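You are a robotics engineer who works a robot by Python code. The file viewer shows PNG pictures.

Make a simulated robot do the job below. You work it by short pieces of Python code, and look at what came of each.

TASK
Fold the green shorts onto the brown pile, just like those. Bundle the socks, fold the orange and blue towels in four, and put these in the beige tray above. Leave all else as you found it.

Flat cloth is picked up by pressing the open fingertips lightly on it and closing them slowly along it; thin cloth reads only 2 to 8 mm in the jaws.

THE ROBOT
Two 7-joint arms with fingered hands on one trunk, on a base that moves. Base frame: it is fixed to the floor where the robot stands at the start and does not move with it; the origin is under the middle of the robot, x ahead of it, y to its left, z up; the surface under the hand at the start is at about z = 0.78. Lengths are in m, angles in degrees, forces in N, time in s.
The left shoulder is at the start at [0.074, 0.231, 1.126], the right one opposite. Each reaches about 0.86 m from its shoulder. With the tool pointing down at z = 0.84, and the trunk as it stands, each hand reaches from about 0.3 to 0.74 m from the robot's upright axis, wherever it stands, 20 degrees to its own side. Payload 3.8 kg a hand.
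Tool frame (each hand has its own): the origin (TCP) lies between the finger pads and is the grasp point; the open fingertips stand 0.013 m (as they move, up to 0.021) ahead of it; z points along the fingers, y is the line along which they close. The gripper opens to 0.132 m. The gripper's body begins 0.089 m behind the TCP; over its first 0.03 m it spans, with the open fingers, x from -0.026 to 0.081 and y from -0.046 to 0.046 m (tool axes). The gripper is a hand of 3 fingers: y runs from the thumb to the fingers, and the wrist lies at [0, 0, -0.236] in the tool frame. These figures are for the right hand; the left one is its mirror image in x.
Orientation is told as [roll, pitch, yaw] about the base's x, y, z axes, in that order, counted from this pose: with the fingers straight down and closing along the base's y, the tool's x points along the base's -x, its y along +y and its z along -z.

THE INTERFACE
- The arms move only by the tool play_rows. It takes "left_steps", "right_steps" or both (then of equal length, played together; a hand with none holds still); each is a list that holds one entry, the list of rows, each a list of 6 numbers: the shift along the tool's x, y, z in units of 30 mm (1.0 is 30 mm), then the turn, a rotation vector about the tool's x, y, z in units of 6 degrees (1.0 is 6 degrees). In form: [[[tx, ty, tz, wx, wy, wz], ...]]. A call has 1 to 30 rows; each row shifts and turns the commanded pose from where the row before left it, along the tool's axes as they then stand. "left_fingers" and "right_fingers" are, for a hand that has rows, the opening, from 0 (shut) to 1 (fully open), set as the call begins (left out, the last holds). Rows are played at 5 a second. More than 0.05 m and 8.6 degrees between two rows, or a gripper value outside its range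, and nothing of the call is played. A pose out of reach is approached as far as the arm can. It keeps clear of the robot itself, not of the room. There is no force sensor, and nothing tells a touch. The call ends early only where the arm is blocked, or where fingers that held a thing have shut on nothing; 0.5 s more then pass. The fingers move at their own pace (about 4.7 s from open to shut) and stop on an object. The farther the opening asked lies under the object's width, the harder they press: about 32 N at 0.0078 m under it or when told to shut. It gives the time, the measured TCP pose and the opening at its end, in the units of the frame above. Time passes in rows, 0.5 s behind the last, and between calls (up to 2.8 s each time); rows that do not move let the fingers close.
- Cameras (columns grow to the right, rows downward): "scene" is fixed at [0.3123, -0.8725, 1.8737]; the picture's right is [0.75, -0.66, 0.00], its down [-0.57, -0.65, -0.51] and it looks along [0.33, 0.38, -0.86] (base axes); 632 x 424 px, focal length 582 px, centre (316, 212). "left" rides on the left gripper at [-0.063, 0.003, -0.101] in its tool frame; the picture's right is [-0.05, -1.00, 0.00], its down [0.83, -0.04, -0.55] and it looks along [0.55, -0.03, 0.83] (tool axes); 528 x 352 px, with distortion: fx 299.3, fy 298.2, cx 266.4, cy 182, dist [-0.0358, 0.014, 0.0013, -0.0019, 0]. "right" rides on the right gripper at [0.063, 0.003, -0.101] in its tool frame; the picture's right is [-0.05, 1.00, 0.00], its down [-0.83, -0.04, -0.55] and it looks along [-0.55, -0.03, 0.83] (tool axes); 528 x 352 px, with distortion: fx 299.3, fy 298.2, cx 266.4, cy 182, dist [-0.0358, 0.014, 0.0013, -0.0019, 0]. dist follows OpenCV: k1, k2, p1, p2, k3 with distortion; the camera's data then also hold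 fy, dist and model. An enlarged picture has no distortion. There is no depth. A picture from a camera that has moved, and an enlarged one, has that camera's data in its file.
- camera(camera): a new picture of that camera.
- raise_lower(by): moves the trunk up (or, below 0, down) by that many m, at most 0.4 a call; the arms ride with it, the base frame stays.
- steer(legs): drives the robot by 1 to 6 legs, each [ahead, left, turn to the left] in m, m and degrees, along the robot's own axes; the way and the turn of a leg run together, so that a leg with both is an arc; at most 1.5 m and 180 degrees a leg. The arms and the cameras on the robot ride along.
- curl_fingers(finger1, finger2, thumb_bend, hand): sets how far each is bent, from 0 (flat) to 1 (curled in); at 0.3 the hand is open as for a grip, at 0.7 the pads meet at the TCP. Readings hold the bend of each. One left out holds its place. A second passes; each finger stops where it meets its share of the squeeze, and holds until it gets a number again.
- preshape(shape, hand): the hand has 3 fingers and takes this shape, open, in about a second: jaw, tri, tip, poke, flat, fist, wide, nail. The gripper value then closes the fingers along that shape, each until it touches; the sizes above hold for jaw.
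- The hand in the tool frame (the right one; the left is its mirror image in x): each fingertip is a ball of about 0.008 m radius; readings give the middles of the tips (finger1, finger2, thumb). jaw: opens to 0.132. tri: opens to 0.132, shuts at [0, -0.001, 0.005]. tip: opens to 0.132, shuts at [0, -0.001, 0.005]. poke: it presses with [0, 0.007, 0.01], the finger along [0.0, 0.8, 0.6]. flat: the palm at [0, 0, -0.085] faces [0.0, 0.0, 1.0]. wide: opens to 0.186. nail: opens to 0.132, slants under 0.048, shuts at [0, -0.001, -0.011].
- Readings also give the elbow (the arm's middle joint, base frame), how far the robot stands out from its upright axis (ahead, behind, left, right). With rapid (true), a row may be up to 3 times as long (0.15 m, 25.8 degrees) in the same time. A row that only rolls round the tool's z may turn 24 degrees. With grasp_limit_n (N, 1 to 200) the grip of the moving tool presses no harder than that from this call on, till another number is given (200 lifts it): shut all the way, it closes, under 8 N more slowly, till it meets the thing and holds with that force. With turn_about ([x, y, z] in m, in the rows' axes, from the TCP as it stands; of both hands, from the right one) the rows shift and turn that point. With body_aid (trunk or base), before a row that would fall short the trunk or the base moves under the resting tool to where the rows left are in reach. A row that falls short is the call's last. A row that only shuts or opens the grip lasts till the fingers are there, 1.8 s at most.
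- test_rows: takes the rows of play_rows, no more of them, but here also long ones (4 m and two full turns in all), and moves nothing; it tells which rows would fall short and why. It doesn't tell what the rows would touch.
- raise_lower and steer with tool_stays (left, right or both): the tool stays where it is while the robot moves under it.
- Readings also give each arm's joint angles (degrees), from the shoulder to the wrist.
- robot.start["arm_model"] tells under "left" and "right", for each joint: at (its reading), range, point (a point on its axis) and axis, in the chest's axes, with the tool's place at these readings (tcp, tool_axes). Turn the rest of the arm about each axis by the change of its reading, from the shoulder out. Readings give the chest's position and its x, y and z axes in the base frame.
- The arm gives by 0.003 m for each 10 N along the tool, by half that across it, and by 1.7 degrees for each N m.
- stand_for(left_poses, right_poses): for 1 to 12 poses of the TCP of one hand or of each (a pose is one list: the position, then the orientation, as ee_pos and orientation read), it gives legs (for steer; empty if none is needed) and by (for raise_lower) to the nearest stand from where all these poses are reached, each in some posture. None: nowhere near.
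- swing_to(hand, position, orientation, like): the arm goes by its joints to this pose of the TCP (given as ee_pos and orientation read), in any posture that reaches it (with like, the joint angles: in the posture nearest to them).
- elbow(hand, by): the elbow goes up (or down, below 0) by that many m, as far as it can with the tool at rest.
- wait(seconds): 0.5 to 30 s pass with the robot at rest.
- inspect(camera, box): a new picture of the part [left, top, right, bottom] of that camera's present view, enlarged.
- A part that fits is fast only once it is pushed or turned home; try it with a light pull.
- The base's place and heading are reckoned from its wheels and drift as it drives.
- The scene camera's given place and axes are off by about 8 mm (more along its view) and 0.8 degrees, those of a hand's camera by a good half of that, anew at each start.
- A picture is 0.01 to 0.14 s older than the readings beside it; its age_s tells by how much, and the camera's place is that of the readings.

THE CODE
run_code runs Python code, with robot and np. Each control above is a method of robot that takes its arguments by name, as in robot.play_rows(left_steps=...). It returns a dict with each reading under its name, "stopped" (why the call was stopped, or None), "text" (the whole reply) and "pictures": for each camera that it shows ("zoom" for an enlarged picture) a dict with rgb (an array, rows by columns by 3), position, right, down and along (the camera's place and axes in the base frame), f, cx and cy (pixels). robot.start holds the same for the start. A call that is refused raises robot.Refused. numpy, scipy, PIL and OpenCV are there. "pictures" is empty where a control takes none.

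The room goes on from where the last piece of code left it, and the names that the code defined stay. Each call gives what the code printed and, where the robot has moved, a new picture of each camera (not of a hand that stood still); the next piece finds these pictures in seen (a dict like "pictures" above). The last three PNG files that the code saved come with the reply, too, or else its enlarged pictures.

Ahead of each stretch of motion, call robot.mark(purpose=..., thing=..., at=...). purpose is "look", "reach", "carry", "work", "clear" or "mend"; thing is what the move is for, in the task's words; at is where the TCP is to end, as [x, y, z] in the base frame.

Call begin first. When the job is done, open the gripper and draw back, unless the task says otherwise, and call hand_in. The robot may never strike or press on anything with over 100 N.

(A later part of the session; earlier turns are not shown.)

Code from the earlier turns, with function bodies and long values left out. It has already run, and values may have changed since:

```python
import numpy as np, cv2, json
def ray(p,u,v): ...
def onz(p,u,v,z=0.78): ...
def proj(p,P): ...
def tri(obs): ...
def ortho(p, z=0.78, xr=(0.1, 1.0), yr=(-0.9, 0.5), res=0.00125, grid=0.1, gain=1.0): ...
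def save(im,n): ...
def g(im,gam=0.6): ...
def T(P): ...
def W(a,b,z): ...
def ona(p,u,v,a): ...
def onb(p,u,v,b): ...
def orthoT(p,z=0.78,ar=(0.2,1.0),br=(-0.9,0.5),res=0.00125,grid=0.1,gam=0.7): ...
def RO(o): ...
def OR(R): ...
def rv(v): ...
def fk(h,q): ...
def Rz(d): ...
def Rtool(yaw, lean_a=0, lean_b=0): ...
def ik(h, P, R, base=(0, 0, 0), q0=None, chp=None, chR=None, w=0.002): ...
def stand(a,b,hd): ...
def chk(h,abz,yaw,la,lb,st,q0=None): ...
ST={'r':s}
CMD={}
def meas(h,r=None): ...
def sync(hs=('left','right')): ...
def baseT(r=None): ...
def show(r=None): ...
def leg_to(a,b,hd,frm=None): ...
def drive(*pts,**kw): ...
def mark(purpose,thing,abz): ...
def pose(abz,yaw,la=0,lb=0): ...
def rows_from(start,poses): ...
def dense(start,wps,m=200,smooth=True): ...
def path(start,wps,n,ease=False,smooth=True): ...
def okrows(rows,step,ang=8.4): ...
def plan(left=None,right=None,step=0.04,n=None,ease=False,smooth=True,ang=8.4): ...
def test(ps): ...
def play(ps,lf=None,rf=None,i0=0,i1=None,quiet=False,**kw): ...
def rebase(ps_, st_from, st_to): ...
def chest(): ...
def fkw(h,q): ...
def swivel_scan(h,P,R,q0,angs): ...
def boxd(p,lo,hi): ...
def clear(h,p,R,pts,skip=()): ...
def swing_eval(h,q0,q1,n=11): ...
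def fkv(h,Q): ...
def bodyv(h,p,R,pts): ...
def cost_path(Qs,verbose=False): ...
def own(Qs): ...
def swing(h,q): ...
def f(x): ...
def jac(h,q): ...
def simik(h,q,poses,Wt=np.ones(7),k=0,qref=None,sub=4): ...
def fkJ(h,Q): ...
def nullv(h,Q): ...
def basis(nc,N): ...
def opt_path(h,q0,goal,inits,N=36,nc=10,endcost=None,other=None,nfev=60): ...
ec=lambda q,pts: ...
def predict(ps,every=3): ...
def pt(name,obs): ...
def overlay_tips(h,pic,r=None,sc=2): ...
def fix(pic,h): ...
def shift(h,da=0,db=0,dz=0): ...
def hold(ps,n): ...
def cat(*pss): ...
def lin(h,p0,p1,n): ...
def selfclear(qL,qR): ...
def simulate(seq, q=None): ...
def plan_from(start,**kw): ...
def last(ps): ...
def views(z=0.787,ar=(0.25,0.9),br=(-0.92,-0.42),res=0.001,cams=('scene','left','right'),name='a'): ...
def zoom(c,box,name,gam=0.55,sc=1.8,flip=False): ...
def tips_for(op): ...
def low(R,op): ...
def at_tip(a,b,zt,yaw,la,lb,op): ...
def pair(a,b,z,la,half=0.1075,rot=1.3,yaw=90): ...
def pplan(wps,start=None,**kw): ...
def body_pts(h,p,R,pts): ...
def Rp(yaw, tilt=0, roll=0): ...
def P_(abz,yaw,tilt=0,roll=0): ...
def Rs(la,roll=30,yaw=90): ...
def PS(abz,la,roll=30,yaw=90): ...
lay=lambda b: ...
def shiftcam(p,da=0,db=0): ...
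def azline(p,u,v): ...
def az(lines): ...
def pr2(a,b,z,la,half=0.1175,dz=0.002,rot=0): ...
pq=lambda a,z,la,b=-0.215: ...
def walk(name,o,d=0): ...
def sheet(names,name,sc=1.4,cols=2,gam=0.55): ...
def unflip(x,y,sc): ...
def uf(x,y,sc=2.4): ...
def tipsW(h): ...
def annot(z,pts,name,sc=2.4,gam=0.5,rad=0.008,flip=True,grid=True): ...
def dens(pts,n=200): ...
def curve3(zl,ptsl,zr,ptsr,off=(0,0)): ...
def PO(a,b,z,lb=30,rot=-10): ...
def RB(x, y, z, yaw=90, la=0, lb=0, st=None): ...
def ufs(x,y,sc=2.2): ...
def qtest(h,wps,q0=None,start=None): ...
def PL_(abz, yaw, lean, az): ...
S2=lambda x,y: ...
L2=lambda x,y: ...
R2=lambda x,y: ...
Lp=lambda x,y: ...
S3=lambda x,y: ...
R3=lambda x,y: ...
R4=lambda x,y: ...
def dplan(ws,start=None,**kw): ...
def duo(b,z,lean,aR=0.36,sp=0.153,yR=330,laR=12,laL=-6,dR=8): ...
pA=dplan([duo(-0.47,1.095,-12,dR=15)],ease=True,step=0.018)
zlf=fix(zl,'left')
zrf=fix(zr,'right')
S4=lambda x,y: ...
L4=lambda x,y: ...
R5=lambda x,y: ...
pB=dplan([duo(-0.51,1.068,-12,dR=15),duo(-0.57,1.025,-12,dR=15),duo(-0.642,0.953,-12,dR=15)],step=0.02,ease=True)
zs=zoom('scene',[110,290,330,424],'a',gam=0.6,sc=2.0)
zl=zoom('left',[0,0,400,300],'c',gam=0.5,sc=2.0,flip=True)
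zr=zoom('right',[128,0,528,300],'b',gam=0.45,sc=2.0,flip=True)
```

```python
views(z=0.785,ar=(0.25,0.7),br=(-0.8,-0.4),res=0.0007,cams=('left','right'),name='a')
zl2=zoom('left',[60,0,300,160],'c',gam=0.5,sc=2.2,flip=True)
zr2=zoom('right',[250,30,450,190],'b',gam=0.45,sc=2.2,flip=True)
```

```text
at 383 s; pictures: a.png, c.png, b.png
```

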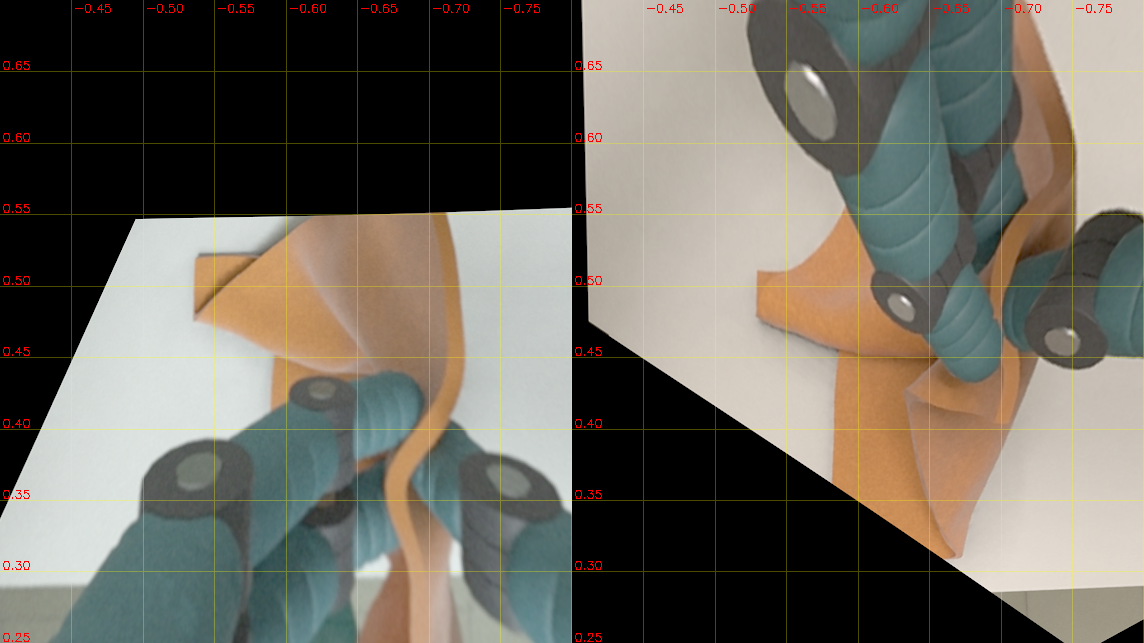

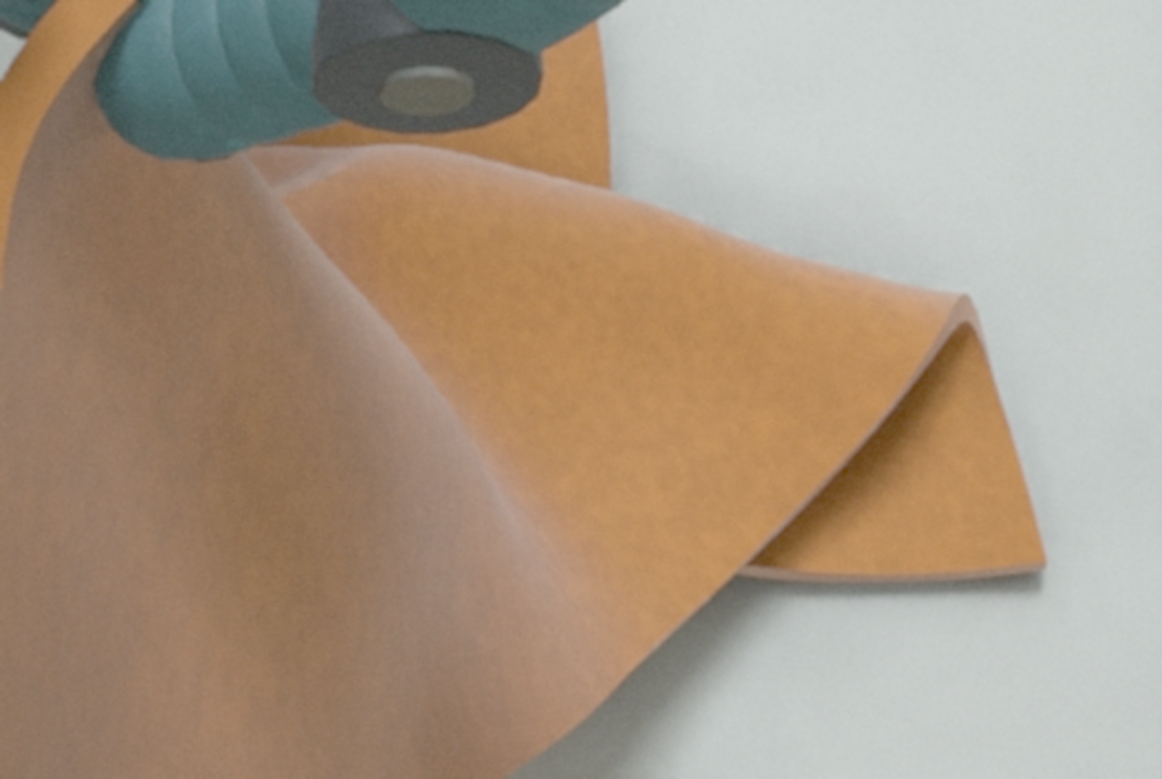

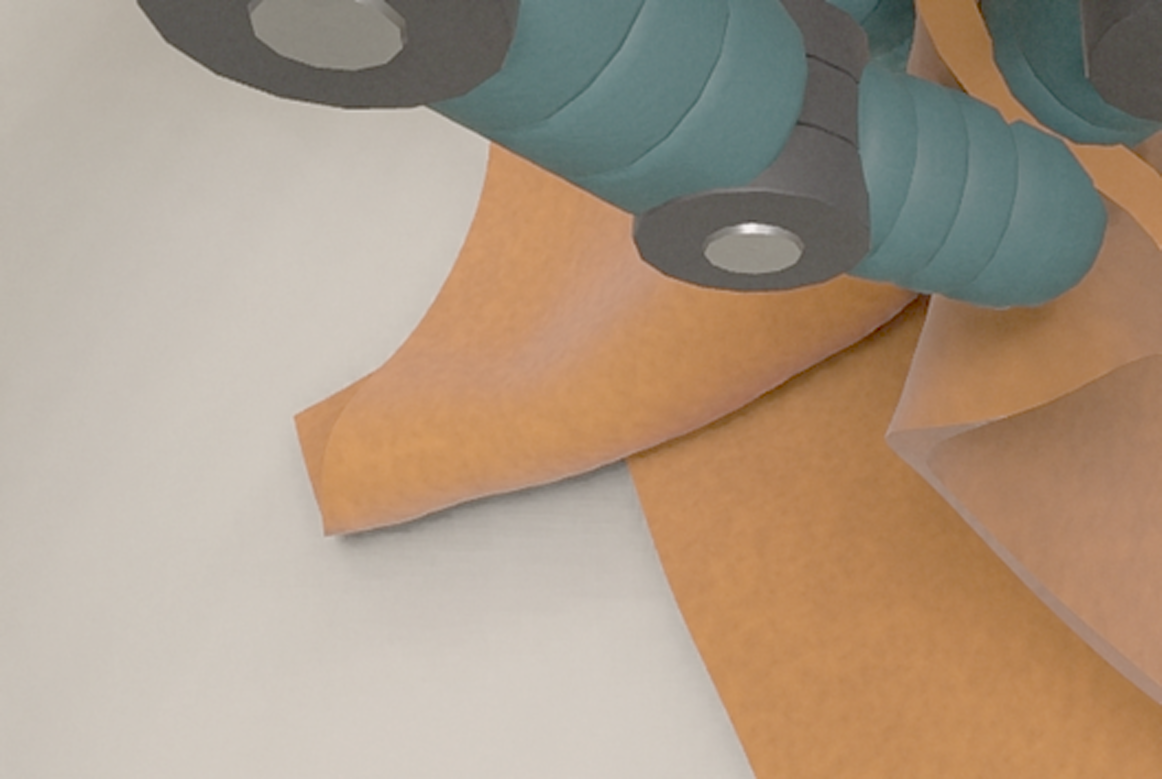

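```python
for st in[(-0.06,-0.75,0),(-0.05,-0.73,-8),(-0.06,-0.72,-15)]:
    print('====',st)
    pD=dplan([duo(-0.71,0.895,-5,dR=15,yR=325),duo(-0.78,0.845,3,dR=18,yR=322),duo(-0.825,0.815,12,dR=22,yR=320)],step=0.02,ease=True)
    simulate([('stay',st),('rows',pD)])
```

```text
==== (-0.06, -0.75, 0)
stay left 10 q [108.  51. -67.  75. -75.  93. -42.] err 0.000 lim [ 51.  42.  77.  42.  87.  22. 130.] {'shelf': 0.269, 'rail': 0.243, 'wall': 0.321, 'table': 0.16, 'lwall': 1.393, 'shelf2': 0.709} elb [ 0.317 -0.395  1.142]
stay right 10 q [ 139.   28.  -93.   99.  -78.   71. -141.] err 0.000 lim [31. 51. 49. 17. 81. 44. 23.] {'shelf': 0.433, 'rail': 0.461, 'wall': 0.539, 'table': 0.16, 'lwall': 1.708, 'shelf2': 0.943} elb [ 0.307 -0.943  1.262]
   self (0.087, [0.079, 0.088]) hand dist max 0.153
rows left 17 q [114.  -8. -84.   7. -89.  96. -51.] err 0.018 lim [ 56.  15.  63.   5.  75.  19. 121.] {'shelf': 0.281, 'rail': 0.243, 'wall': 0.321, 'table': 0.018, 'lwall': 1.468, 'shelf2': 0.736} elb [ 0.278 -0.708  1.075]
rows right 17 q [ 108.   72. -106.  131. -121.   28. -129.] err 0.000 lim [32. 52. 41. 13. 43. 46. 32.] {'shelf': 0.438, 'rail': 0.46, 'wall': 0.533, 'table': 0.022, 'lwall': 1.715, 'shelf2': 0.949} elb [ 0.254 -1.208  1.155]
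   self (0.076, [0.017, 0.092]) hand dist max 0.154
==== (-0.05, -0.73, -8)
stay left 10 q [105.  64. -66.  87. -74.  90. -34.] err 0.000 lim [ 52.  43.  77.  44.  87.  24. 133.] {'shelf': 0.259, 'rail': 0.243, 'wall': 0.321, 'table': 0.16, 'lwall': 1.392, 'shelf2': 0.684} elb [ 0.348 -0.365  1.145]
stay right 10 q [ 140.   23.  -91.   97.  -77.   70. -145.] err 0.000 lim [30. 46. 49. 18. 81. 45. 23.] {'shelf': 0.433, 'rail': 0.461, 'wall': 0.539, 'table': 0.16, 'lwall': 1.708, 'shelf2': 0.943} elb [ 0.286 -0.942  1.261]
   self (0.087, [0.082, 0.076]) hand dist max 0.153
rows left 17 q [111.  13. -82.  40. -88.  95. -31.] err 0.000 lim [ 59.  36.  65.  38.  76.  20. 139.] {'shelf': 0.266, 'rail': 0.243, 'wall': 0.321, 'table': 0.022, 'lwall': 1.439, 'shelf2': 0.695} elb [ 0.356 -0.64   1.087]
rows right 17 q [ 110.   66. -105.  126. -111.   27. -141.] err 0.000 lim [31. 47. 42. 17. 53. 46. 28.] {'shelf': 0.438, 'rail': 0.46, 'wall': 0.533, 'table': 0.022, 'lwall': 1.715, 'shelf2': 0.949} elb [ 0.226 -1.202  1.151]
   self (0.084, [0.07, 0.08]) hand dist max 0.154
==== (-0.06, -0.72, -15)
stay left 10 q [101.  73. -65.  92. -72.  89. -32.] err 0.000 lim [ 52.  44.  77.  45.  87.  24. 134.] {'shelf': 0.254, 'rail': 0.243, 'wall': 0.321, 'table': 0.16, 'lwall': 1.392, 'shelf2': 0.674} elb [ 0.356 -0.358  1.149]
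stay right 10 q [ 140.   17.  -89.   90.  -77.   70. -153.] err 0.000 lim [30. 40. 49. 18. 82. 45. 19.] {'shelf': 0.433, 'rail': 0.461, 'wall': 0.539, 'table': 0.16, 'lwall': 1.708, 'shelf2': 0.943} elb [ 0.25  -0.939  1.252]
   self (0.087, [0.085, 0.062]) hand dist max 0.153
rows left 17 q [108.  24. -82.  50. -88.  95. -26.] err 0.000 lim [ 62.  47.  65.  48.  76.  20. 141.] {'shelf': 0.261, 'rail': 0.243, 'wall': 0.321, 'table': 0.022, 'lwall': 1.431, 'shelf2': 0.685} elb [ 0.381 -0.623  1.088]
rows right 17 q [ 109.   58. -101.  118.  -96.   28. -157.] err 0.000 lim [31. 41. 46. 26. 64. 46. 15.] {'shelf': 0.438, 'rail': 0.46, 'wall': 0.533, 'table': 0.022, 'lwall': 1.715, 'shelf2': 0.949} elb [ 0.189 -1.193  1.139]
   self (0.084, [0.096, 0.066]) hand dist max 0.154
at 383 s; pictures: none, as the robot has not moved
```

```python
print(ST['r']['time_s'], T(CMD['left'][0]), T(CMD['right'][0]), baseT())
mark('work','orange towel',(0.513,-0.642,0.953))
r=drive((-0.05,-0.73,-8),tool_stays='both')
if not r['stopped']:
    pD=dplan([duo(-0.70,0.915,-6,dR=15,yR=326),duo(-0.755,0.875,0,dR=17,yR=323)],step=0.02,ease=True)
    simulate([('rows',pD)])
    mark('work','orange towel',(0.513,-0.755,0.875))
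    r=play(pD)
views(z=0.785,ar=(0.25,0.7),br=(-0.9,-0.45),res=0.0007,cams=('left','right'),name='a')
```

```text
382.9 [ 0.513 -0.642  0.953] [ 0.36  -0.642  0.953] [-0.068 -0.535  1.1  ]
[[0.02947783845350656, -0.19331131584256336, -9.1]]
t 388.0 stopped None base [-0.048 -0.737 -7.6  ] chest [-0.1558, -0.7226, 1.1066]
  left tcp [0.5148, -0.6423, 0.9535] dev mm [0.0, 0.0, 0.0] ang 0.0 z [-0.11, -0.21, -0.97] y [0.0, 0.98, -0.21] open 0.0 bend [0.71, 0.71, 0.7] 
     tips [[-0.0114, 0.0039, 0.0055], [0.0117, 0.0042, 0.0063], [-0.0004, -0.007, 0.0044]] q [104.9, 63.7, -66.0, 87.5, -73.2, 90.0, -34.3] elb [ 0.349 -0.365  1.146]
  right tcp [0.3616, -0.6419, 0.9535] dev mm [0.0, 0.0, 0.0] ang 0.0 z [0.21, 0.05, -0.98] y [0.49, 0.86, 0.15] open 0.0 bend [0.75, 0.72, 0.71] 
     tips [[0.012, -0.0024, 0.0026], [-0.012, 0.003, 0.0066], [0.0004, -0.0056, 0.0036]] q [139.6, 22.7, -90.4, 97.5, -77.7, 70.6, -144.8] elb [ 0.29  -0.943  1.259]
rows left 9 q [109.  39. -76.  73. -83.  91. -25.] err 0.000 lim [ 61.  62.  71.  57.  81.  24. 139.] {'shelf': 0.266, 'rail': 0.242, 'wall': 0.32, 'table': 0.082, 'lwall': 1.441, 'shelf2': 0.696} elb [ 0.386 -0.498  1.119]
rows right 9 q [ 126.   47.  -98.  123.  -99.   51. -132.] err 0.000 lim [31. 47. 49. 21. 65. 46. 29.] {'shelf': 0.438, 'rail': 0.459, 'wall': 0.535, 'table': 0.082, 'lwall': 1.717, 'shelf2': 0.951} elb [ 0.285 -1.098  1.211]
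   self (0.084, [0.127, 0.081]) hand dist max 0.153
t 390.4 stopped None base [-0.048 -0.737 -7.6  ] chest [-0.156, -0.7229, 1.1065]
  left tcp [0.5126, -0.7552, 0.8753] dev mm [-0.4, -0.2, 0.3] ang 0.2 z [-0.1, -0.0, -0.99] y [-0.0, 1.0, 0.0] open 0.0 bend [0.71, 0.71, 0.7] 
     tips [[-0.0114, 0.0039, 0.0055], [0.0117, 0.0042, 0.0063], [-0.0004, -0.007, 0.0044]] q [108.4, 39.1, -75.0, 73.3, -83.5, 91.0, -24.6] elb [ 0.385 -0.498  1.117]
  right tcp [0.3599, -0.7551, 0.875] dev mm [-0.1, -0.1, 0.0] ang 0.2 z [0.21, 0.28, -0.94] y [0.59, 0.73, 0.35] open 0.0 bend [0.75, 0.72, 0.71] 
     tips [[0.012, -0.0024, 0.0026], [-0.0118, 0.0019, 0.006], [0.0004, -0.0056, 0.0036]] q [125.4, 47.5, -98.0, 122.9, -99.0, 51.4, -132.4] elb [ 0.286 -1.099  1.209]
at 391 s; pictures: scene, right, left, a.png
```

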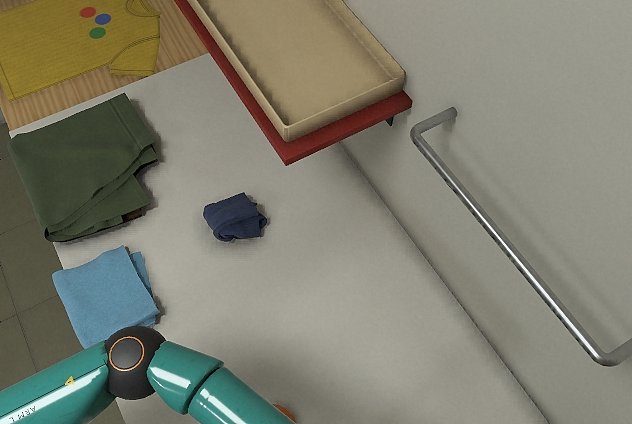

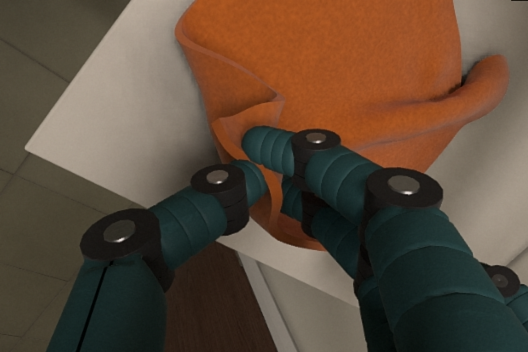

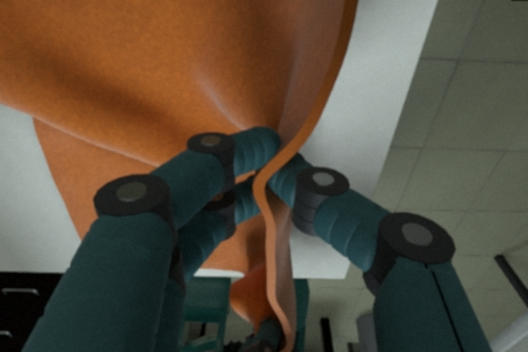

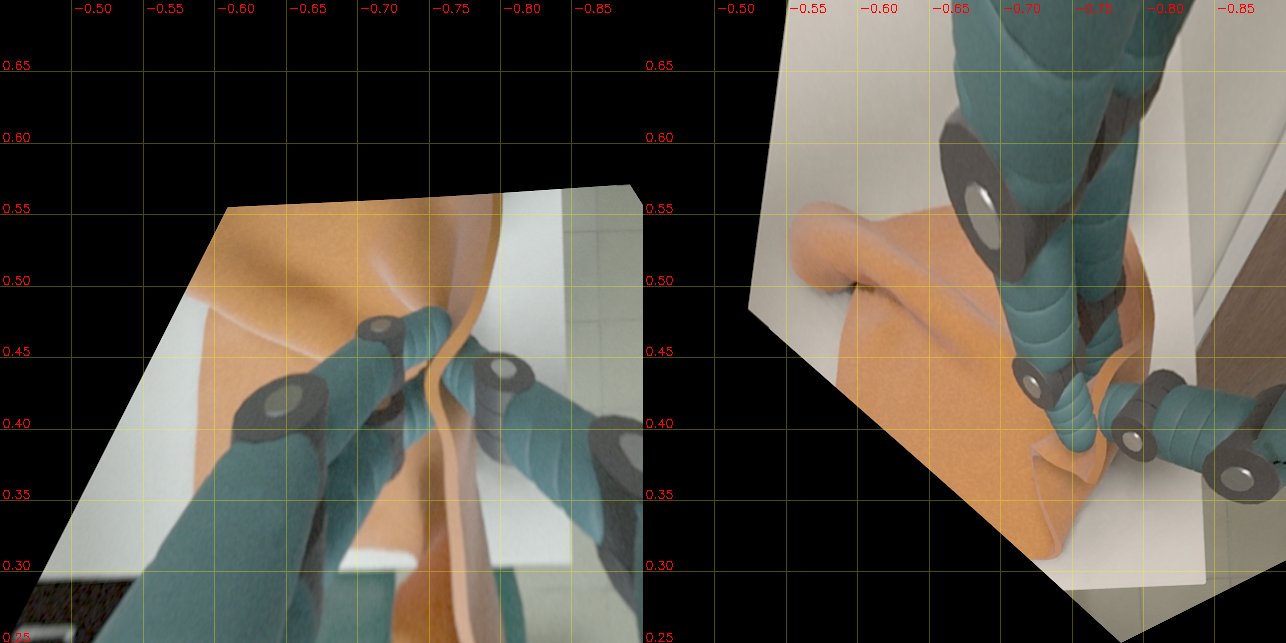

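```python
pE=dplan([duo(-0.80,0.84,6,dR=20,yR=321,aR=0.355),duo(-0.836,0.812,14,dR=22,yR=320,aR=0.352)],step=0.018,ease=True)
pF=dplan([duo(-0.842,0.82,14,dR=22,yR=320,aR=0.352),duo(-0.85,0.85,10,dR=20,yR=318,aR=0.352)],start=last(pE),n=6)
pF={h:[last(pE)[h]]*1+pF[h] for h in pF}
pG=plan_from(last(pF),left=[pose((0.51,-0.78,0.93),25,0,0),pose((0.50,-0.56,0.99),90,5,0)],right=[pose((0.37,-0.85,0.92),290,12,15),pose((0.42,-0.83,0.99),215,10,0)],ease=True)
simulate([('rows',pE),('rows',pF),('rows',pG)])
mark('work','orange towel',(0.505,-0.836,0.812))
r=play(pE,quiet=True)
if not r['stopped']:
    mark('clear','orange towel',(0.505,-0.85,0.85))
    r=play(pF,lf=0.04,rf=0.04,quiet=True)
if not r['stopped']:
    mark('reach','orange towel',(0.50,-0.56,0.99))
    r=play(pG,lf=0.05,rf=0.05)
views(z=0.785,ar=(0.25,0.7),br=(-0.9,-0.45),res=0.0007,cams=('left','scene'),name='a')
```

```text
rows left 8 q [111.   9. -83.  37. -88.  96. -31.] err 0.000 lim [ 59.  32.  64.  35.  76.  19. 141.] {'shelf': 0.317, 'rail': 0.246, 'wall': 0.322, 'table': 0.02, 'lwall': 1.575, 'shelf2': 0.807} elb [ 0.35  -0.658  1.084]
rows right 8 q [ 107.   69. -104.  128. -112.   25. -142.] err 0.000 lim [46. 73. 43. 15. 51. 65. 30.] {'shelf': 0.551, 'rail': 0.463, 'wall': 0.536, 'table': 0.02, 'lwall': 1.848, 'shelf2': 1.082} elb [ 0.215 -1.218  1.144]
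   self (0.084, [0.062, 0.138]) hand dist max 0.154
rows left 7 q [114.  12. -80.  41. -86.  97. -29.] err 0.000 lim [ 56.  31.  64.  33.  76.  18. 140.] {'shelf': 0.429, 'rail': 0.262, 'wall': 0.329, 'table': 0.02, 'lwall': 1.581, 'shelf2': 0.945} elb [ 0.356 -0.649  1.105]
rows right 7 q [ 115.   71. -104.  131. -103.   33. -143.] err 0.000 lim [55. 75. 42. 13. 52. 82. 27.] {'shelf': 0.64, 'rail': 0.472, 'wall': 0.54, 'table': 0.02, 'lwall': 1.941, 'shelf2': 1.181} elb [ 0.208 -1.217  1.181]
   self (0.083, [0.058, 0.172]) hand dist max 0.153
rows left 16 q [112.  77. -72. 103. -80.  93.  60.] err 0.000 lim [ 55.  39.  68.  41.  78.  19. 112.] {'shelf': 0.257, 'rail': 0.253, 'wall': 0.329, 'table': 0.07, 'lwall': 1.385, 'shelf2': 0.668} elb [ 0.309 -0.317  1.191]
rows right 16 q [ 142.   50. -101.  106.  -70.   70.  -53.] err 0.000 lim [28. 73. 44. 12. 63. 45. 33.] {'shelf': 0.521, 'rail': 0.377, 'wall': 0.455, 'table': 0.07, 'lwall': 1.891, 'shelf2': 1.095} elb [ 0.249 -1.09   1.293]
   self (0.071, [0.076, 0.132]) hand dist max 0.282
t 399.0 stopped None base [-0.048 -0.737 -7.6  ] chest [-0.1561, -0.7228, 1.1066]
  left tcp [0.4989, -0.5598, 0.9902] dev mm [-1.1, 0.2, 0.2] ang 0.2 z [0.09, -0.0, -1.0] y [-1.0, 0.0, -0.09] open 0.0508 bend [0.55, 0.55, 0.55] 
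     tips [[-0.0117, 0.0328, 0.0051], [0.0126, 0.0329, 0.0053], [-0.0005, -0.0339, 0.0048]] q [112.2, 76.8, -71.6, 103.1, -80.1, 92.7, 60.1] elb [ 0.308 -0.316  1.19 ]
  right tcp [0.4197, -0.8297, 0.9895] dev mm [-0.3, 0.3, -0.5] ang 0.2 z [0.17, 0.0, -0.98] y [0.57, -0.82, 0.1] open 0.0504 bend [0.55, 0.55, 0.55] 
     tips [[0.0123, 0.0327, 0.0051], [-0.012, 0.0332, 0.0045], [0.0, -0.0344, 0.0042]] q [142.5, 50.6, -101.2, 106.3, -70.5, 69.9, -53.5] elb [ 0.249 -1.091  1.293]
at 399 s; pictures: scene, right, left, a.png
```

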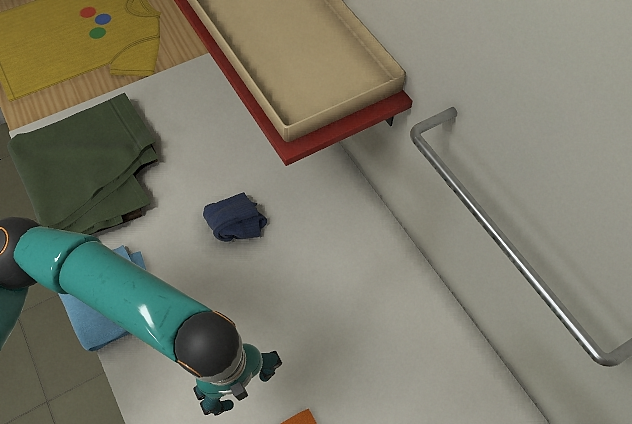

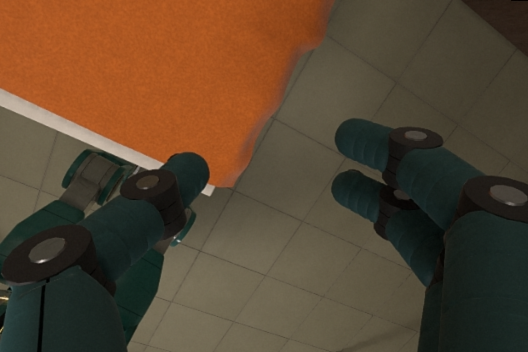

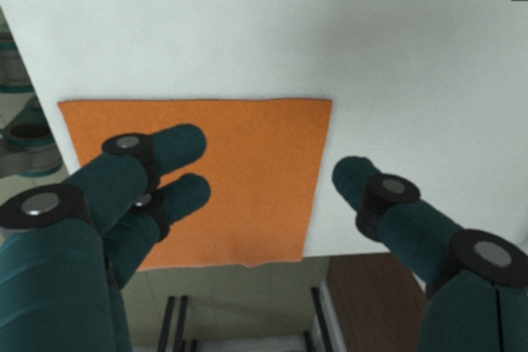

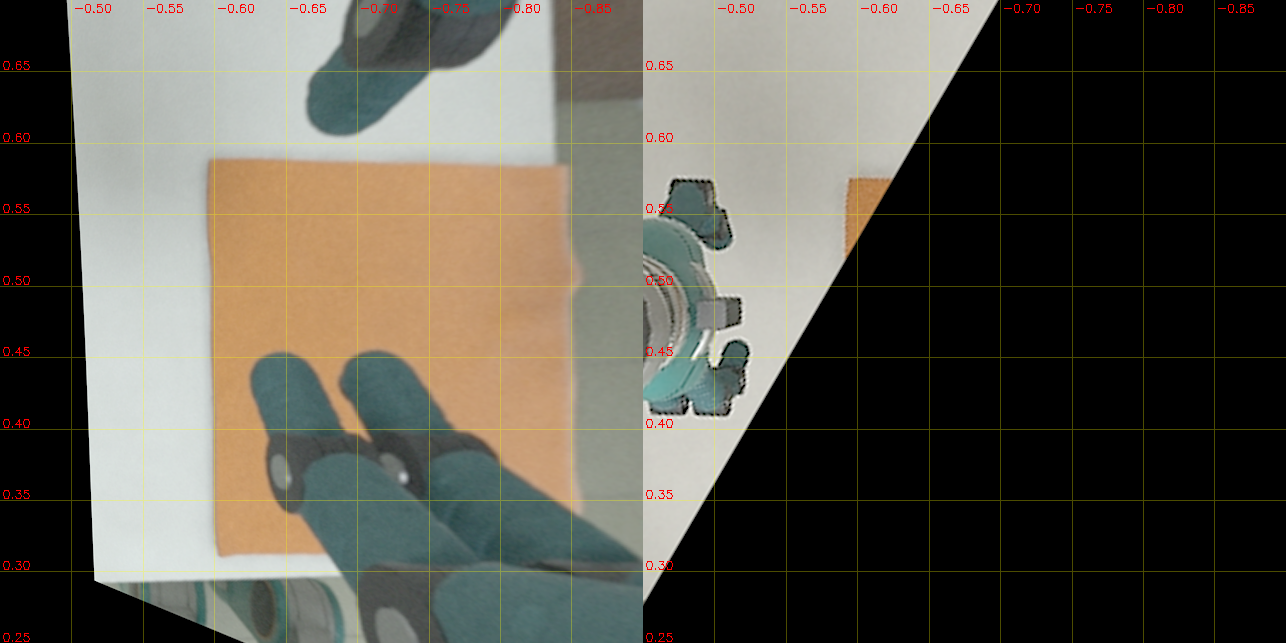

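```python
ps=plan(left=[P_((0.45,-0.625,0.93),90,-1)],right=[P_((0.445,-0.825,0.93),90,-1)],ease=True)
p2=plan_from(last(ps),left=[P_((0.45,-0.632,0.793),90,-1)],right=[P_((0.445,-0.82,0.791),90,-1)])
simulate([('rows',ps),('rows',p2)])
mark('reach','orange towel',(0.45,-0.625,0.93))
r=play(ps,lf=0.05,rf=0.05)
views(z=0.783,ar=(0.26,0.64),br=(-0.92,-0.55),res=0.0005,cams=('left','right'),name='a')
```

```text
rows left 20 q [109.  68. -74. 108. -80.  89.  73.] err 0.000 lim [58. 71. 73. 36. 84. 22. 99.] {'shelf': 0.259, 'rail': 0.296, 'wall': 0.374, 'table': 0.137, 'lwall': 1.386, 'shelf2': 0.668} elb [ 0.337 -0.35   1.167]
rows right 20 q [ 144.   39. -119.   91.  -51.   63.   53.] err 0.000 lim [ 26.  62.  28.  38.  94.  45. 119.] {'shelf': 0.521, 'rail': 0.345, 'wall': 0.422, 'table': 0.137, 'lwall': 1.884, 'shelf2': 1.094} elb [ 0.27 -1.03  1.29]
   self (0.096, [0.169, 0.111]) hand dist max 0.279
rows left 4 q [ 97.  62. -81. 107. -94.  77.  74.] err 0.000 lim [64. 80. 66. 35. 70. 29. 98.] {'shelf': 0.301, 'rail': 0.343, 'wall': 0.417, 'table': -0.0, 'lwall': 1.419, 'shelf2': 0.682} elb [ 0.348 -0.362  1.101]
rows right 4 q [ 132.   30. -124.   88.  -59.   49.   58.] err 0.000 lim [ 29.  53.  23.  53. 105.  56. 114.] {'shelf': 0.522, 'rail': 0.349, 'wall': 0.422, 'table': -0.002, 'lwall': 1.89, 'shelf2': 1.097} elb [ 0.307 -1.004  1.216]
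   self (0.084, [0.166, 0.1]) hand dist max 0.197
t 403.5 stopped None base [-0.048 -0.737 -7.6  ] chest [-0.156, -0.7231, 1.1056]
  left tcp [0.4492, -0.6258, 0.9305] dev mm [-0.8, -0.8, 0.5] ang 0.1 z [-0.02, 0.0, -1.0] y [-1.0, 0.0, 0.02] open 0.0508 bend [0.55, 0.55, 0.55] 
     tips [[-0.0117, 0.0328, 0.0051], [0.0126, 0.0329, 0.0053], [-0.0005, -0.0339, 0.0048]] q [110.1, 68.3, -75.1, 108.5, -79.2, 88.9, 72.5] elb [ 0.337 -0.35   1.169]
  right tcp [0.4448, -0.8255, 0.9297] dev mm [-0.2, -0.5, -0.3] ang 0.5 z [-0.01, 0.0, -1.0] y [-1.0, -0.0, 0.01] open 0.0504 bend [0.55, 0.55, 0.55] 
     tips [[0.0123, 0.0327, 0.0051], [-0.012, 0.0332, 0.0045], [0.0, -0.0344, 0.0042]] q [144.5, 39.1, -118.5, 91.2, -51.4, 62.2, 53.6] elb [ 0.27  -1.032  1.29 ]
at 403 s; pictures: scene, right, left, a.png
```

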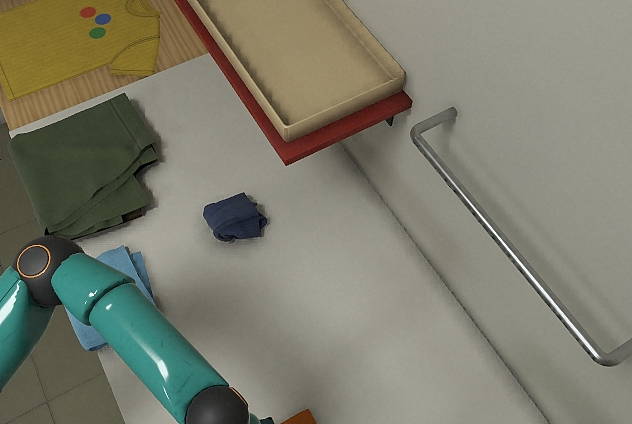

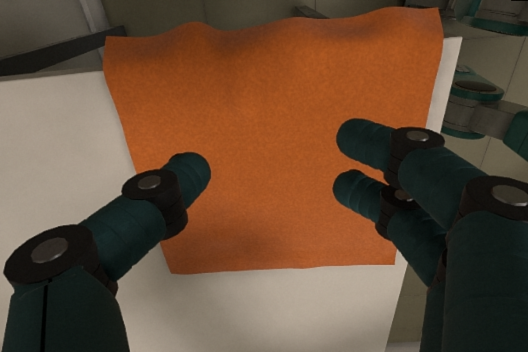

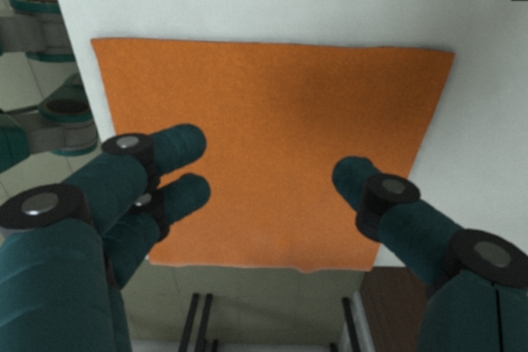

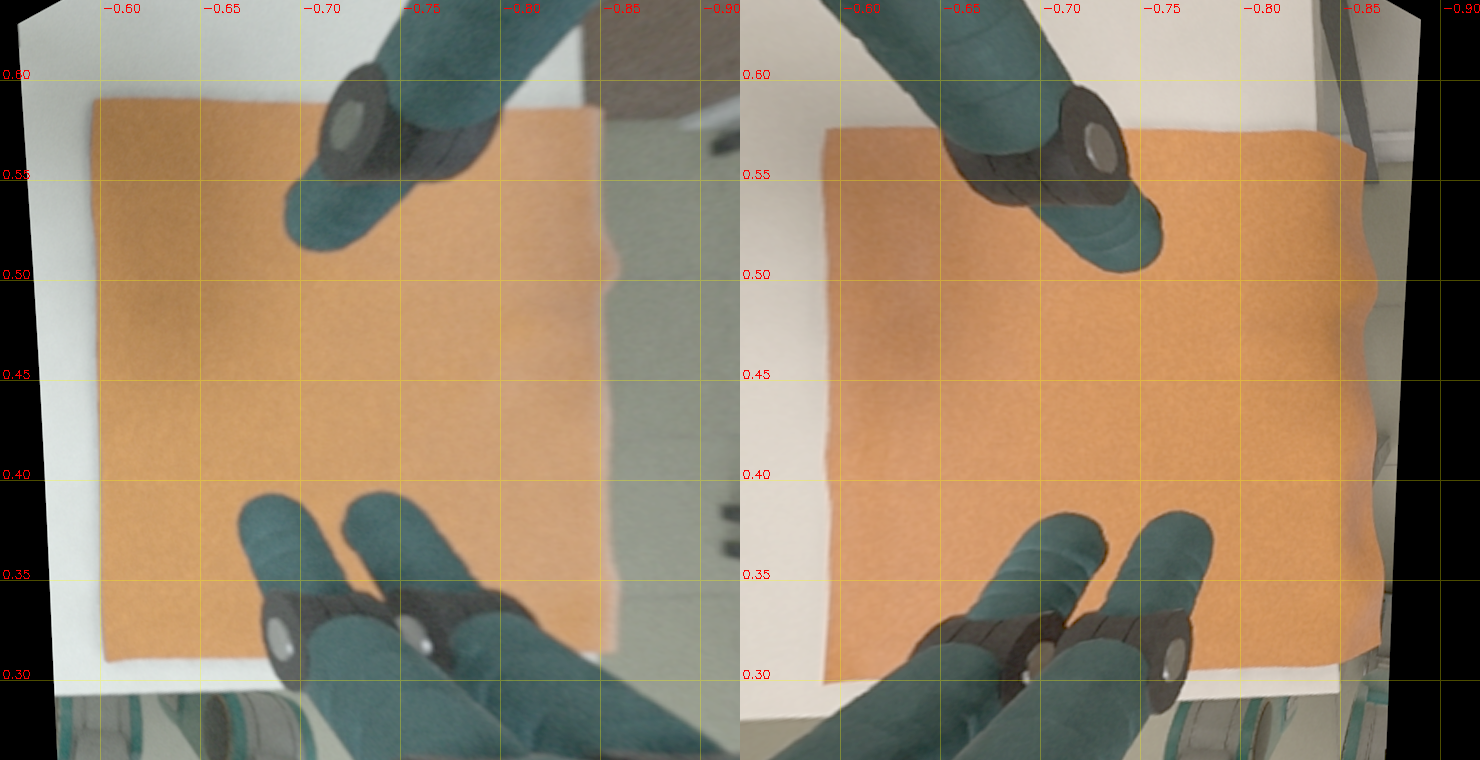

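```python
ps=plan(left=[P_((0.4505,-0.630,0.83),90,-1),P_((0.4505,-0.631,0.7935),90,-1)],right=[P_((0.441,-0.822,0.83),90,-1),P_((0.441,-0.821,0.7912),90,-1)],ease=True,n=8)
mark('reach','orange towel',(0.4505,-0.631,0.7935))
r=play(ps)
```

```text
t 405.6 stopped None base [-0.048 -0.737 -7.6  ] chest [-0.1569, -0.7228, 1.1058]
  left tcp [0.4506, -0.6317, 0.7972] dev mm [0.1, -0.7, 3.7] ang 0.2 z [-0.02, -0.0, -1.0] y [-1.0, -0.0, 0.02] open 0.0511 bend [0.55, 0.55, 0.54] 
     tips [[-0.0117, 0.0328, 0.0051], [0.0126, 0.0329, 0.0053], [-0.0005, -0.0339, 0.0048]] q [98.4, 62.5, -82.2, 106.7, -92.6, 76.2, 74.1] elb [ 0.348 -0.361  1.106]
  right tcp [0.4403, -0.8212, 0.7929] dev mm [-0.7, -0.2, 1.7] ang 0.4 z [-0.01, 0.0, -1.0] y [-1.0, -0.0, 0.01] open 0.0508 bend [0.55, 0.55, 0.55] 
     tips [[0.0123, 0.0327, 0.0051], [-0.012, 0.0332, 0.0045], [0.0, -0.0344, 0.0042]] q [132.9, 30.7, -124.7, 90.0, -59.3, 47.6, 58.6] elb [ 0.305 -1.006  1.22 ]
at 406 s; pictures: scene, right, left
```

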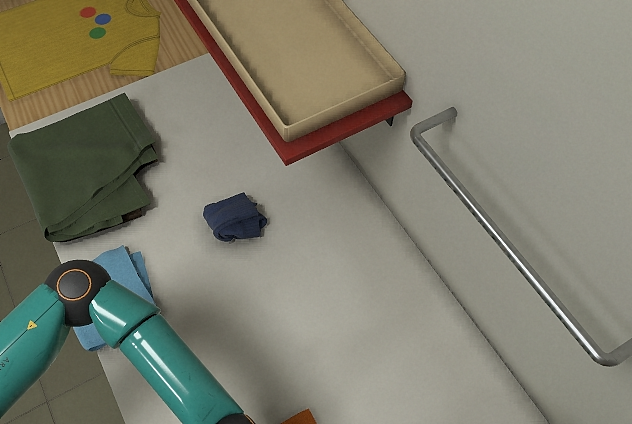

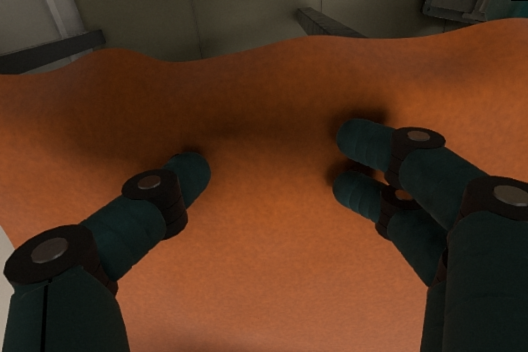

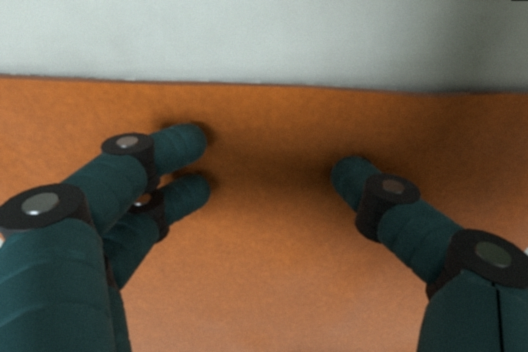

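```python
def pr(a,db,z,la):
    return (PS((a+0.0047,-0.631+db,z),la,0),PS((a-0.0047,-0.821+db,z-0.003),la,0))
p0=hold(plan(left=[shift('left',dz=0.0005)],right=[shift('right',dz=-0.0005)],n=1),9)
pl=pplan([pr(0.447,0.003,0.86,0),pr(0.49,0.035,0.93,8),pr(0.575,0.07,0.945,18)],start=last(p0),ease=True,step=0.025)
pm=pplan([pr(0.545,0.07,0.90,25),pr(0.49,0.07,0.852,36),pr(0.44,0.07,0.812,45)],start=last(pl),ease=True,step=0.02)
simulate([('rows',pl),('rows',pm)])
mark('work','orange towel',(0.4505,-0.631,0.794))
r=play(p0,lf=0.0,rf=0.0)
if not r['stopped']:
    mark('work','orange towel',(0.58,-0.561,0.945))
    r=play(pl)
zl=zoom('left',[60,0,460,330],'c',gam=0.5,sc=2.0,flip=True)
zr=zoom('right',[60,0,460,330],'b',gam=0.45,sc=2.0,flip=True)
```

```text
rows left 15 q [109.  73. -76.  98. -95.  79.  59.] err 0.000 lim [61. 73. 65. 33. 69. 30. 98.] {'shelf': 0.225, 'rail': 0.228, 'wall': 0.306, 'table': 0.011, 'lwall': 1.393, 'shelf2': 0.67} elb [ 0.32  -0.327  1.17 ]
rows right 15 q [ 142.   22. -119.   67.  -59.   56.   55.] err 0.000 lim [ 25.  45.  23.  51. 105.  58. 113.] {'shelf': 0.423, 'rail': 0.237, 'wall': 0.315, 'table': 0.008, 'lwall': 1.821, 'shelf2': 1.011} elb [ 0.289 -0.945  1.259]
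   self (0.086, [0.167, 0.077]) hand dist max 0.190
rows left 13 q [  83.   77.  -88.  142. -162.   82.  108.] err 0.000 lim [62. 67. 59.  2.  2. 33. 64.] {'shelf': 0.231, 'rail': 0.233, 'wall': 0.311, 'table': 0.017, 'lwall': 1.348, 'shelf2': 0.649} elb [ 0.287 -0.281  1.085]
rows right 13 q [ 148.    6. -135.  115. -134.   52.  158.] err 0.000 lim [14. 29.  7. 29. 30. 61. 14.] {'shelf': 0.426, 'rail': 0.243, 'wall': 0.321, 'table': 0.014, 'lwall': 1.821, 'shelf2': 1.013} elb [ 0.266 -0.855  1.257]
   self (0.086, [0.164, 0.035]) hand dist max 0.190
t 410.9 stopped None base [-0.048 -0.737 -7.6  ] chest [-0.1566, -0.723, 1.1056]
  left tcp [0.45, -0.6323, 0.7971] dev mm [-0.5, -1.3, 3.1] ang 0.4 z [-0.01, -0.01, -1.0] y [-1.0, -0.0, 0.01] open 0.0028 bend [0.71, 0.72, 0.67] 
     tips [[-0.0109, 0.0056, 0.0045], [0.0121, 0.0045, 0.0047], [-0.0003, -0.0112, 0.003]] q [98.4, 62.6, -82.2, 107.0, -92.8, 76.1, 74.4] elb [ 0.348 -0.361  1.106]
  right tcp [0.4406, -0.8209, 0.7933] dev mm [-0.4, 0.1, 2.6] ang 0.7 z [-0.01, 0.01, -1.0] y [-1.0, -0.01, 0.01] open 0.0014 bend [0.7, 0.69, 0.7] 
     tips [[0.0123, 0.009, 0.0053], [-0.0124, 0.0087, 0.0049], [0.0001, -0.0093, 0.0037]] q [133.1, 30.8, -124.8, 90.1, -59.4, 47.5, 58.7] elb [ 0.305 -1.006  1.22 ]
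t 414.2 stopped None base [-0.048 -0.737 -7.6  ] chest [-0.1561, -0.7227, 1.1072]
  left tcp [0.5795, -0.5609, 0.9453] dev mm [-0.2, 0.1, 0.3] ang 0.2 z [0.31, 0.0, -0.95] y [-0.95, 0.0, -0.31] open 0.0028 bend [0.71, 0.72, 0.67] 
     tips [[-0.0125, 0.0055, 0.0036], [0.0128, 0.0042, 0.0045], [-0.0003, -0.0112, 0.003]] q [107.1, 72.9, -74.5, 98.4, -96.3, 80.2, 58.9] elb [ 0.321 -0.327  1.167]
  right tcp [0.5702, -0.7509, 0.9423] dev mm [-0.1, 0.1, 0.3] ang 0.2 z [0.31, 0.0, -0.95] y [-0.95, 0.0, -0.31] open 0.0014 bend [0.7, 0.7, 0.7] 
     tips [[0.012, 0.0084, 0.0034], [-0.0124, 0.0087, 0.0049], [0.0001, -0.0093, 0.0037]] q [141.8, 22.6, -119.1, 67.3, -59.2, 55.8, 55.0] elb [ 0.29  -0.946  1.261]
at 415 s; pictures: scene, right, left, c.png, b.png
```

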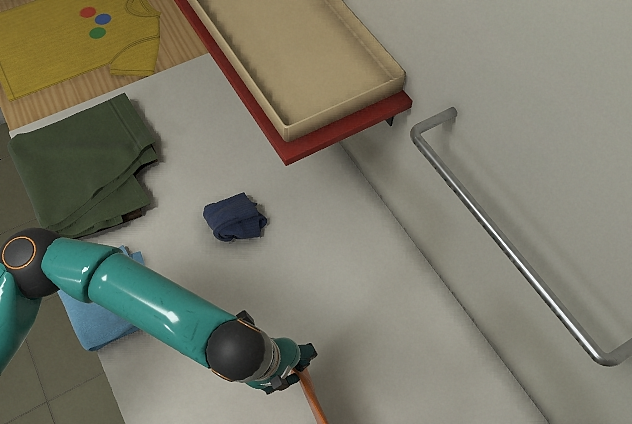

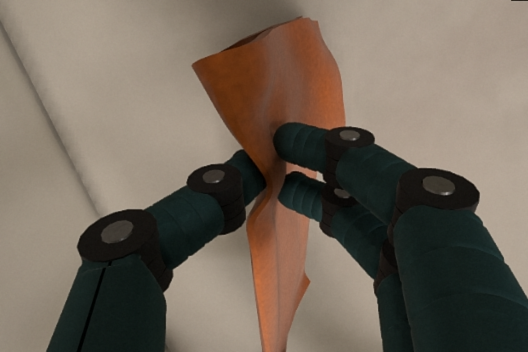

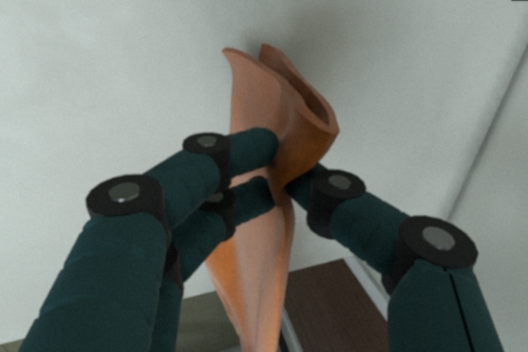

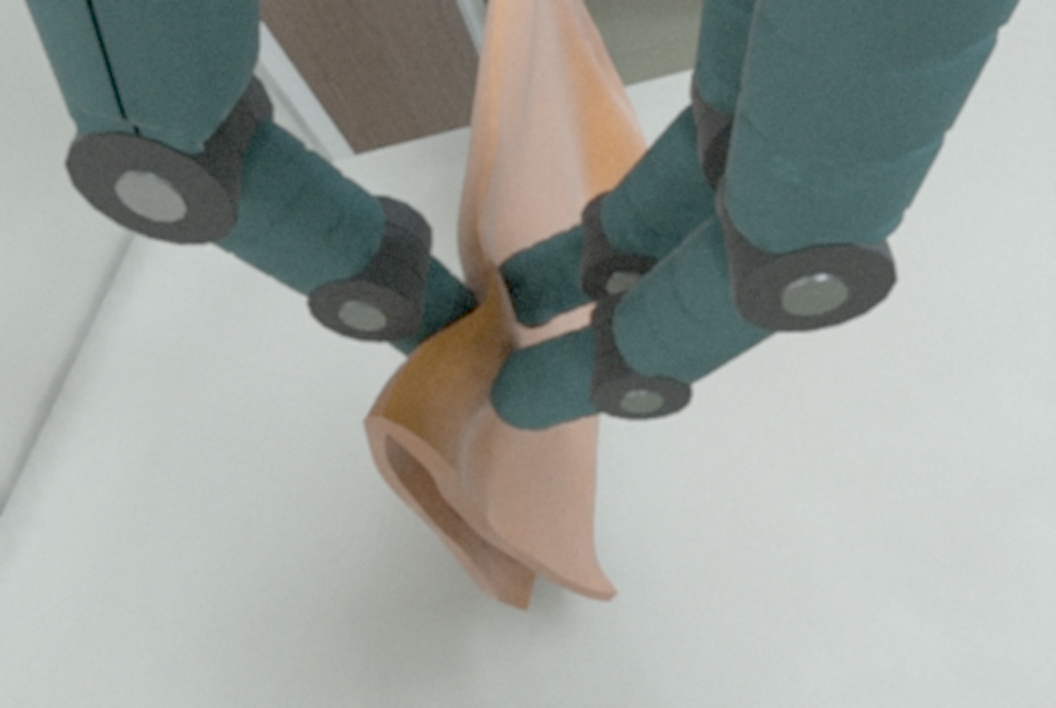

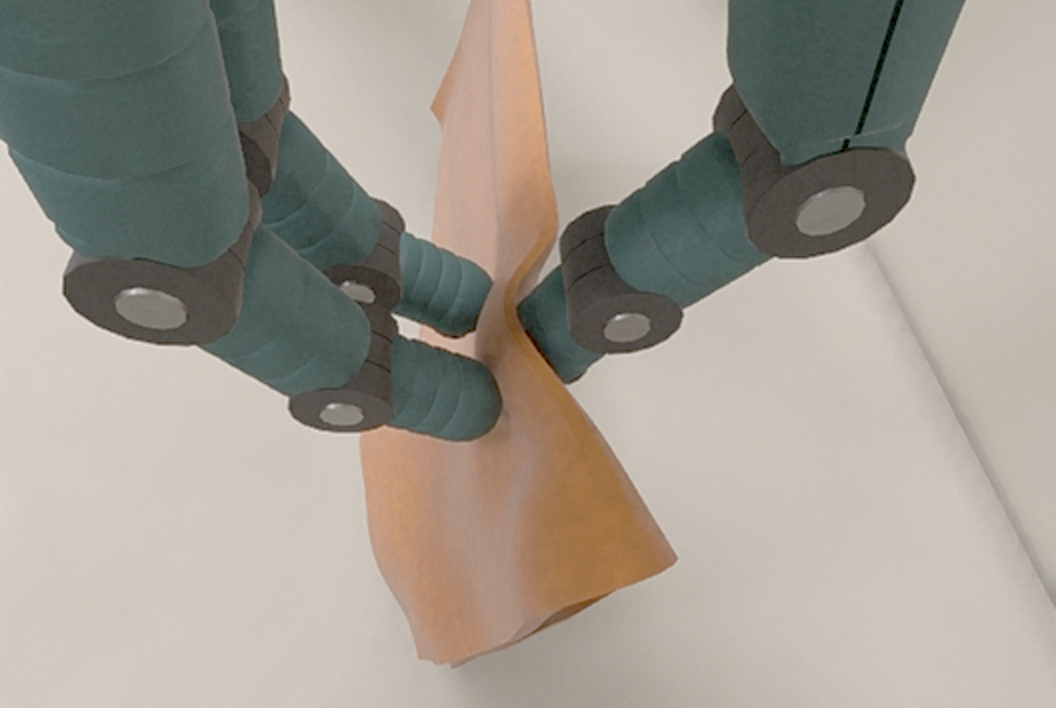

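```python
pm=pplan([pr(0.63,0.07,0.94,24),pr(0.652,0.07,0.925,28)],step=0.02)
pm2=pplan([pr(0.62,0.07,0.897,31),pr(0.565,0.07,0.862,37),pr(0.505,0.07,0.812,43)],start=last(pm),step=0.02)
pm=cat(pm,pm2)
pn=pplan([pr(0.50,0.07,0.818,43),pr(0.478,0.07,0.835,40)],start=last(pm),n=6)
pn={h:[last(pm)[h]]*2+pn[h] for h in pn}
po=plan_from(last(pn),left=[PS((0.47,-0.57,0.88),30,0),pose((0.50,-0.66,0.94),180,0,0)],right=[PS((0.46,-0.77,0.88),30,0),pose((0.45,-0.92,1.0),90,10,10)],ease=True)
simulate([('rows',pm),('rows',pn),('rows',po)])
```

```text
rows left 15 q [  85.   76.  -83.  130. -153.   73.   99.] err 0.000 lim [63. 70. 64. 14. 11. 36. 73.] {'shelf': 0.202, 'rail': 0.162, 'wall': 0.239, 'table': 0.019, 'lwall': 1.355, 'shelf2': 0.65} elb [ 0.294 -0.287  1.09 ]
rows right 15 q [ 146.    8. -139.  102. -130.   40.  147.] err 0.000 lim [20. 31.  4. 42. 34. 59. 25.] {'shelf': 0.409, 'rail': 0.171, 'wall': 0.249, 'table': 0.016, 'lwall': 1.821, 'shelf2': 1.006} elb [ 0.276 -0.868  1.25 ]
   self (0.086, [0.17, 0.043]) hand dist max 0.190
rows left 8 q [  87.   79.  -81.  136. -146.   75.   99.] err 0.000 lim [83. 68. 64.  8. 11. 40. 72.] {'shelf': 0.352, 'rail': 0.347, 'wall': 0.403, 'table': 0.019, 'lwall': 1.348, 'shelf2': 0.648} elb [ 0.288 -0.28   1.109]
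rows right 8 q [ 151.   10. -137.  108. -125.   38.  145.] err 0.000 lim [19. 31.  8. 36. 34. 74. 25.] {'shelf': 0.51, 'rail': 0.357, 'wall': 0.413, 'table': 0.016, 'lwall': 1.821, 'shelf2': 1.048} elb [ 0.261 -0.87   1.281]
   self (0.086, [0.184, 0.043]) hand dist max 0.190
rows left 16 q [106.  58. -67.  94. -85.  96. 158.] err 0.000 lim [64. 66. 67.  8. 27. 19. 14.] {'shelf': 0.294, 'rail': 0.302, 'wall': 0.38, 'table': 0.062, 'lwall': 1.348, 'shelf2': 0.648} elb [ 0.363 -0.396  1.144]
rows right 16 q [ 155.   62. -127.  105.  -52.   53.   44.] err 0.000 lim [ 8. 33.  6. 33. 42. 62. 30.] {'shelf': 0.51, 'rail': 0.358, 'wall': 0.427, 'table': 0.047, 'lwall': 1.823, 'shelf2': 1.051} elb [ 0.19  -1.137  1.33 ]
   self (0.074, [0.157, 0.026]) hand dist max 0.271
at 415 s; pictures: none, as the robot has not moved
```

```python
mark('work','orange towel',(0.51,-0.561,0.812))
r=play(pm)
zl=zoom('left',[100,0,528,330],'c',gam=0.5,sc=2.0,flip=True)
zr=zoom('right',[0,0,430,330],'b',gam=0.45,sc=2.0,flip=True)
zs=zoom('scene',[200,330,400,424],'a',gam=0.6,sc=1.8)
```

```text
t 418.3 stopped None base [-0.048 -0.737 -7.6  ] chest [-0.1562, -0.7229, 1.107]
  left tcp [0.5089, -0.5618, 0.8127] dev mm [-0.8, -0.8, 0.7] ang 0.1 z [0.68, 0.0, -0.73] y [-0.73, 0.0, -0.68] open 0.0028 bend [0.72, 0.72, 0.67] 
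     tips [[-0.0128, 0.0045, 0.0038], [0.0117, 0.0024, 0.0048], [-0.0003, -0.0112, 0.003]] q [85.8, 75.8, -84.1, 129.9, -153.1, 72.5, 100.0] elb [ 0.295 -0.288  1.094]
  right tcp [0.4996, -0.7504, 0.8088] dev mm [-0.7, 0.6, -0.2] ang 0.4 z [0.68, 0.01, -0.73] y [-0.73, 0.0, -0.68] open 0.0018 bend [0.7, 0.7, 0.7] 
     tips [[0.012, 0.0084, 0.0034], [-0.0118, 0.0083, 0.0046], [0.0001, -0.0093, 0.0037]] q [136.2, 17.3, -127.3, 103.2, -131.5, 51.9, 133.7] elb [ 0.303 -0.929  1.22 ]
at 418 s; pictures: scene, right, left, c.png, b.png, a.png
```

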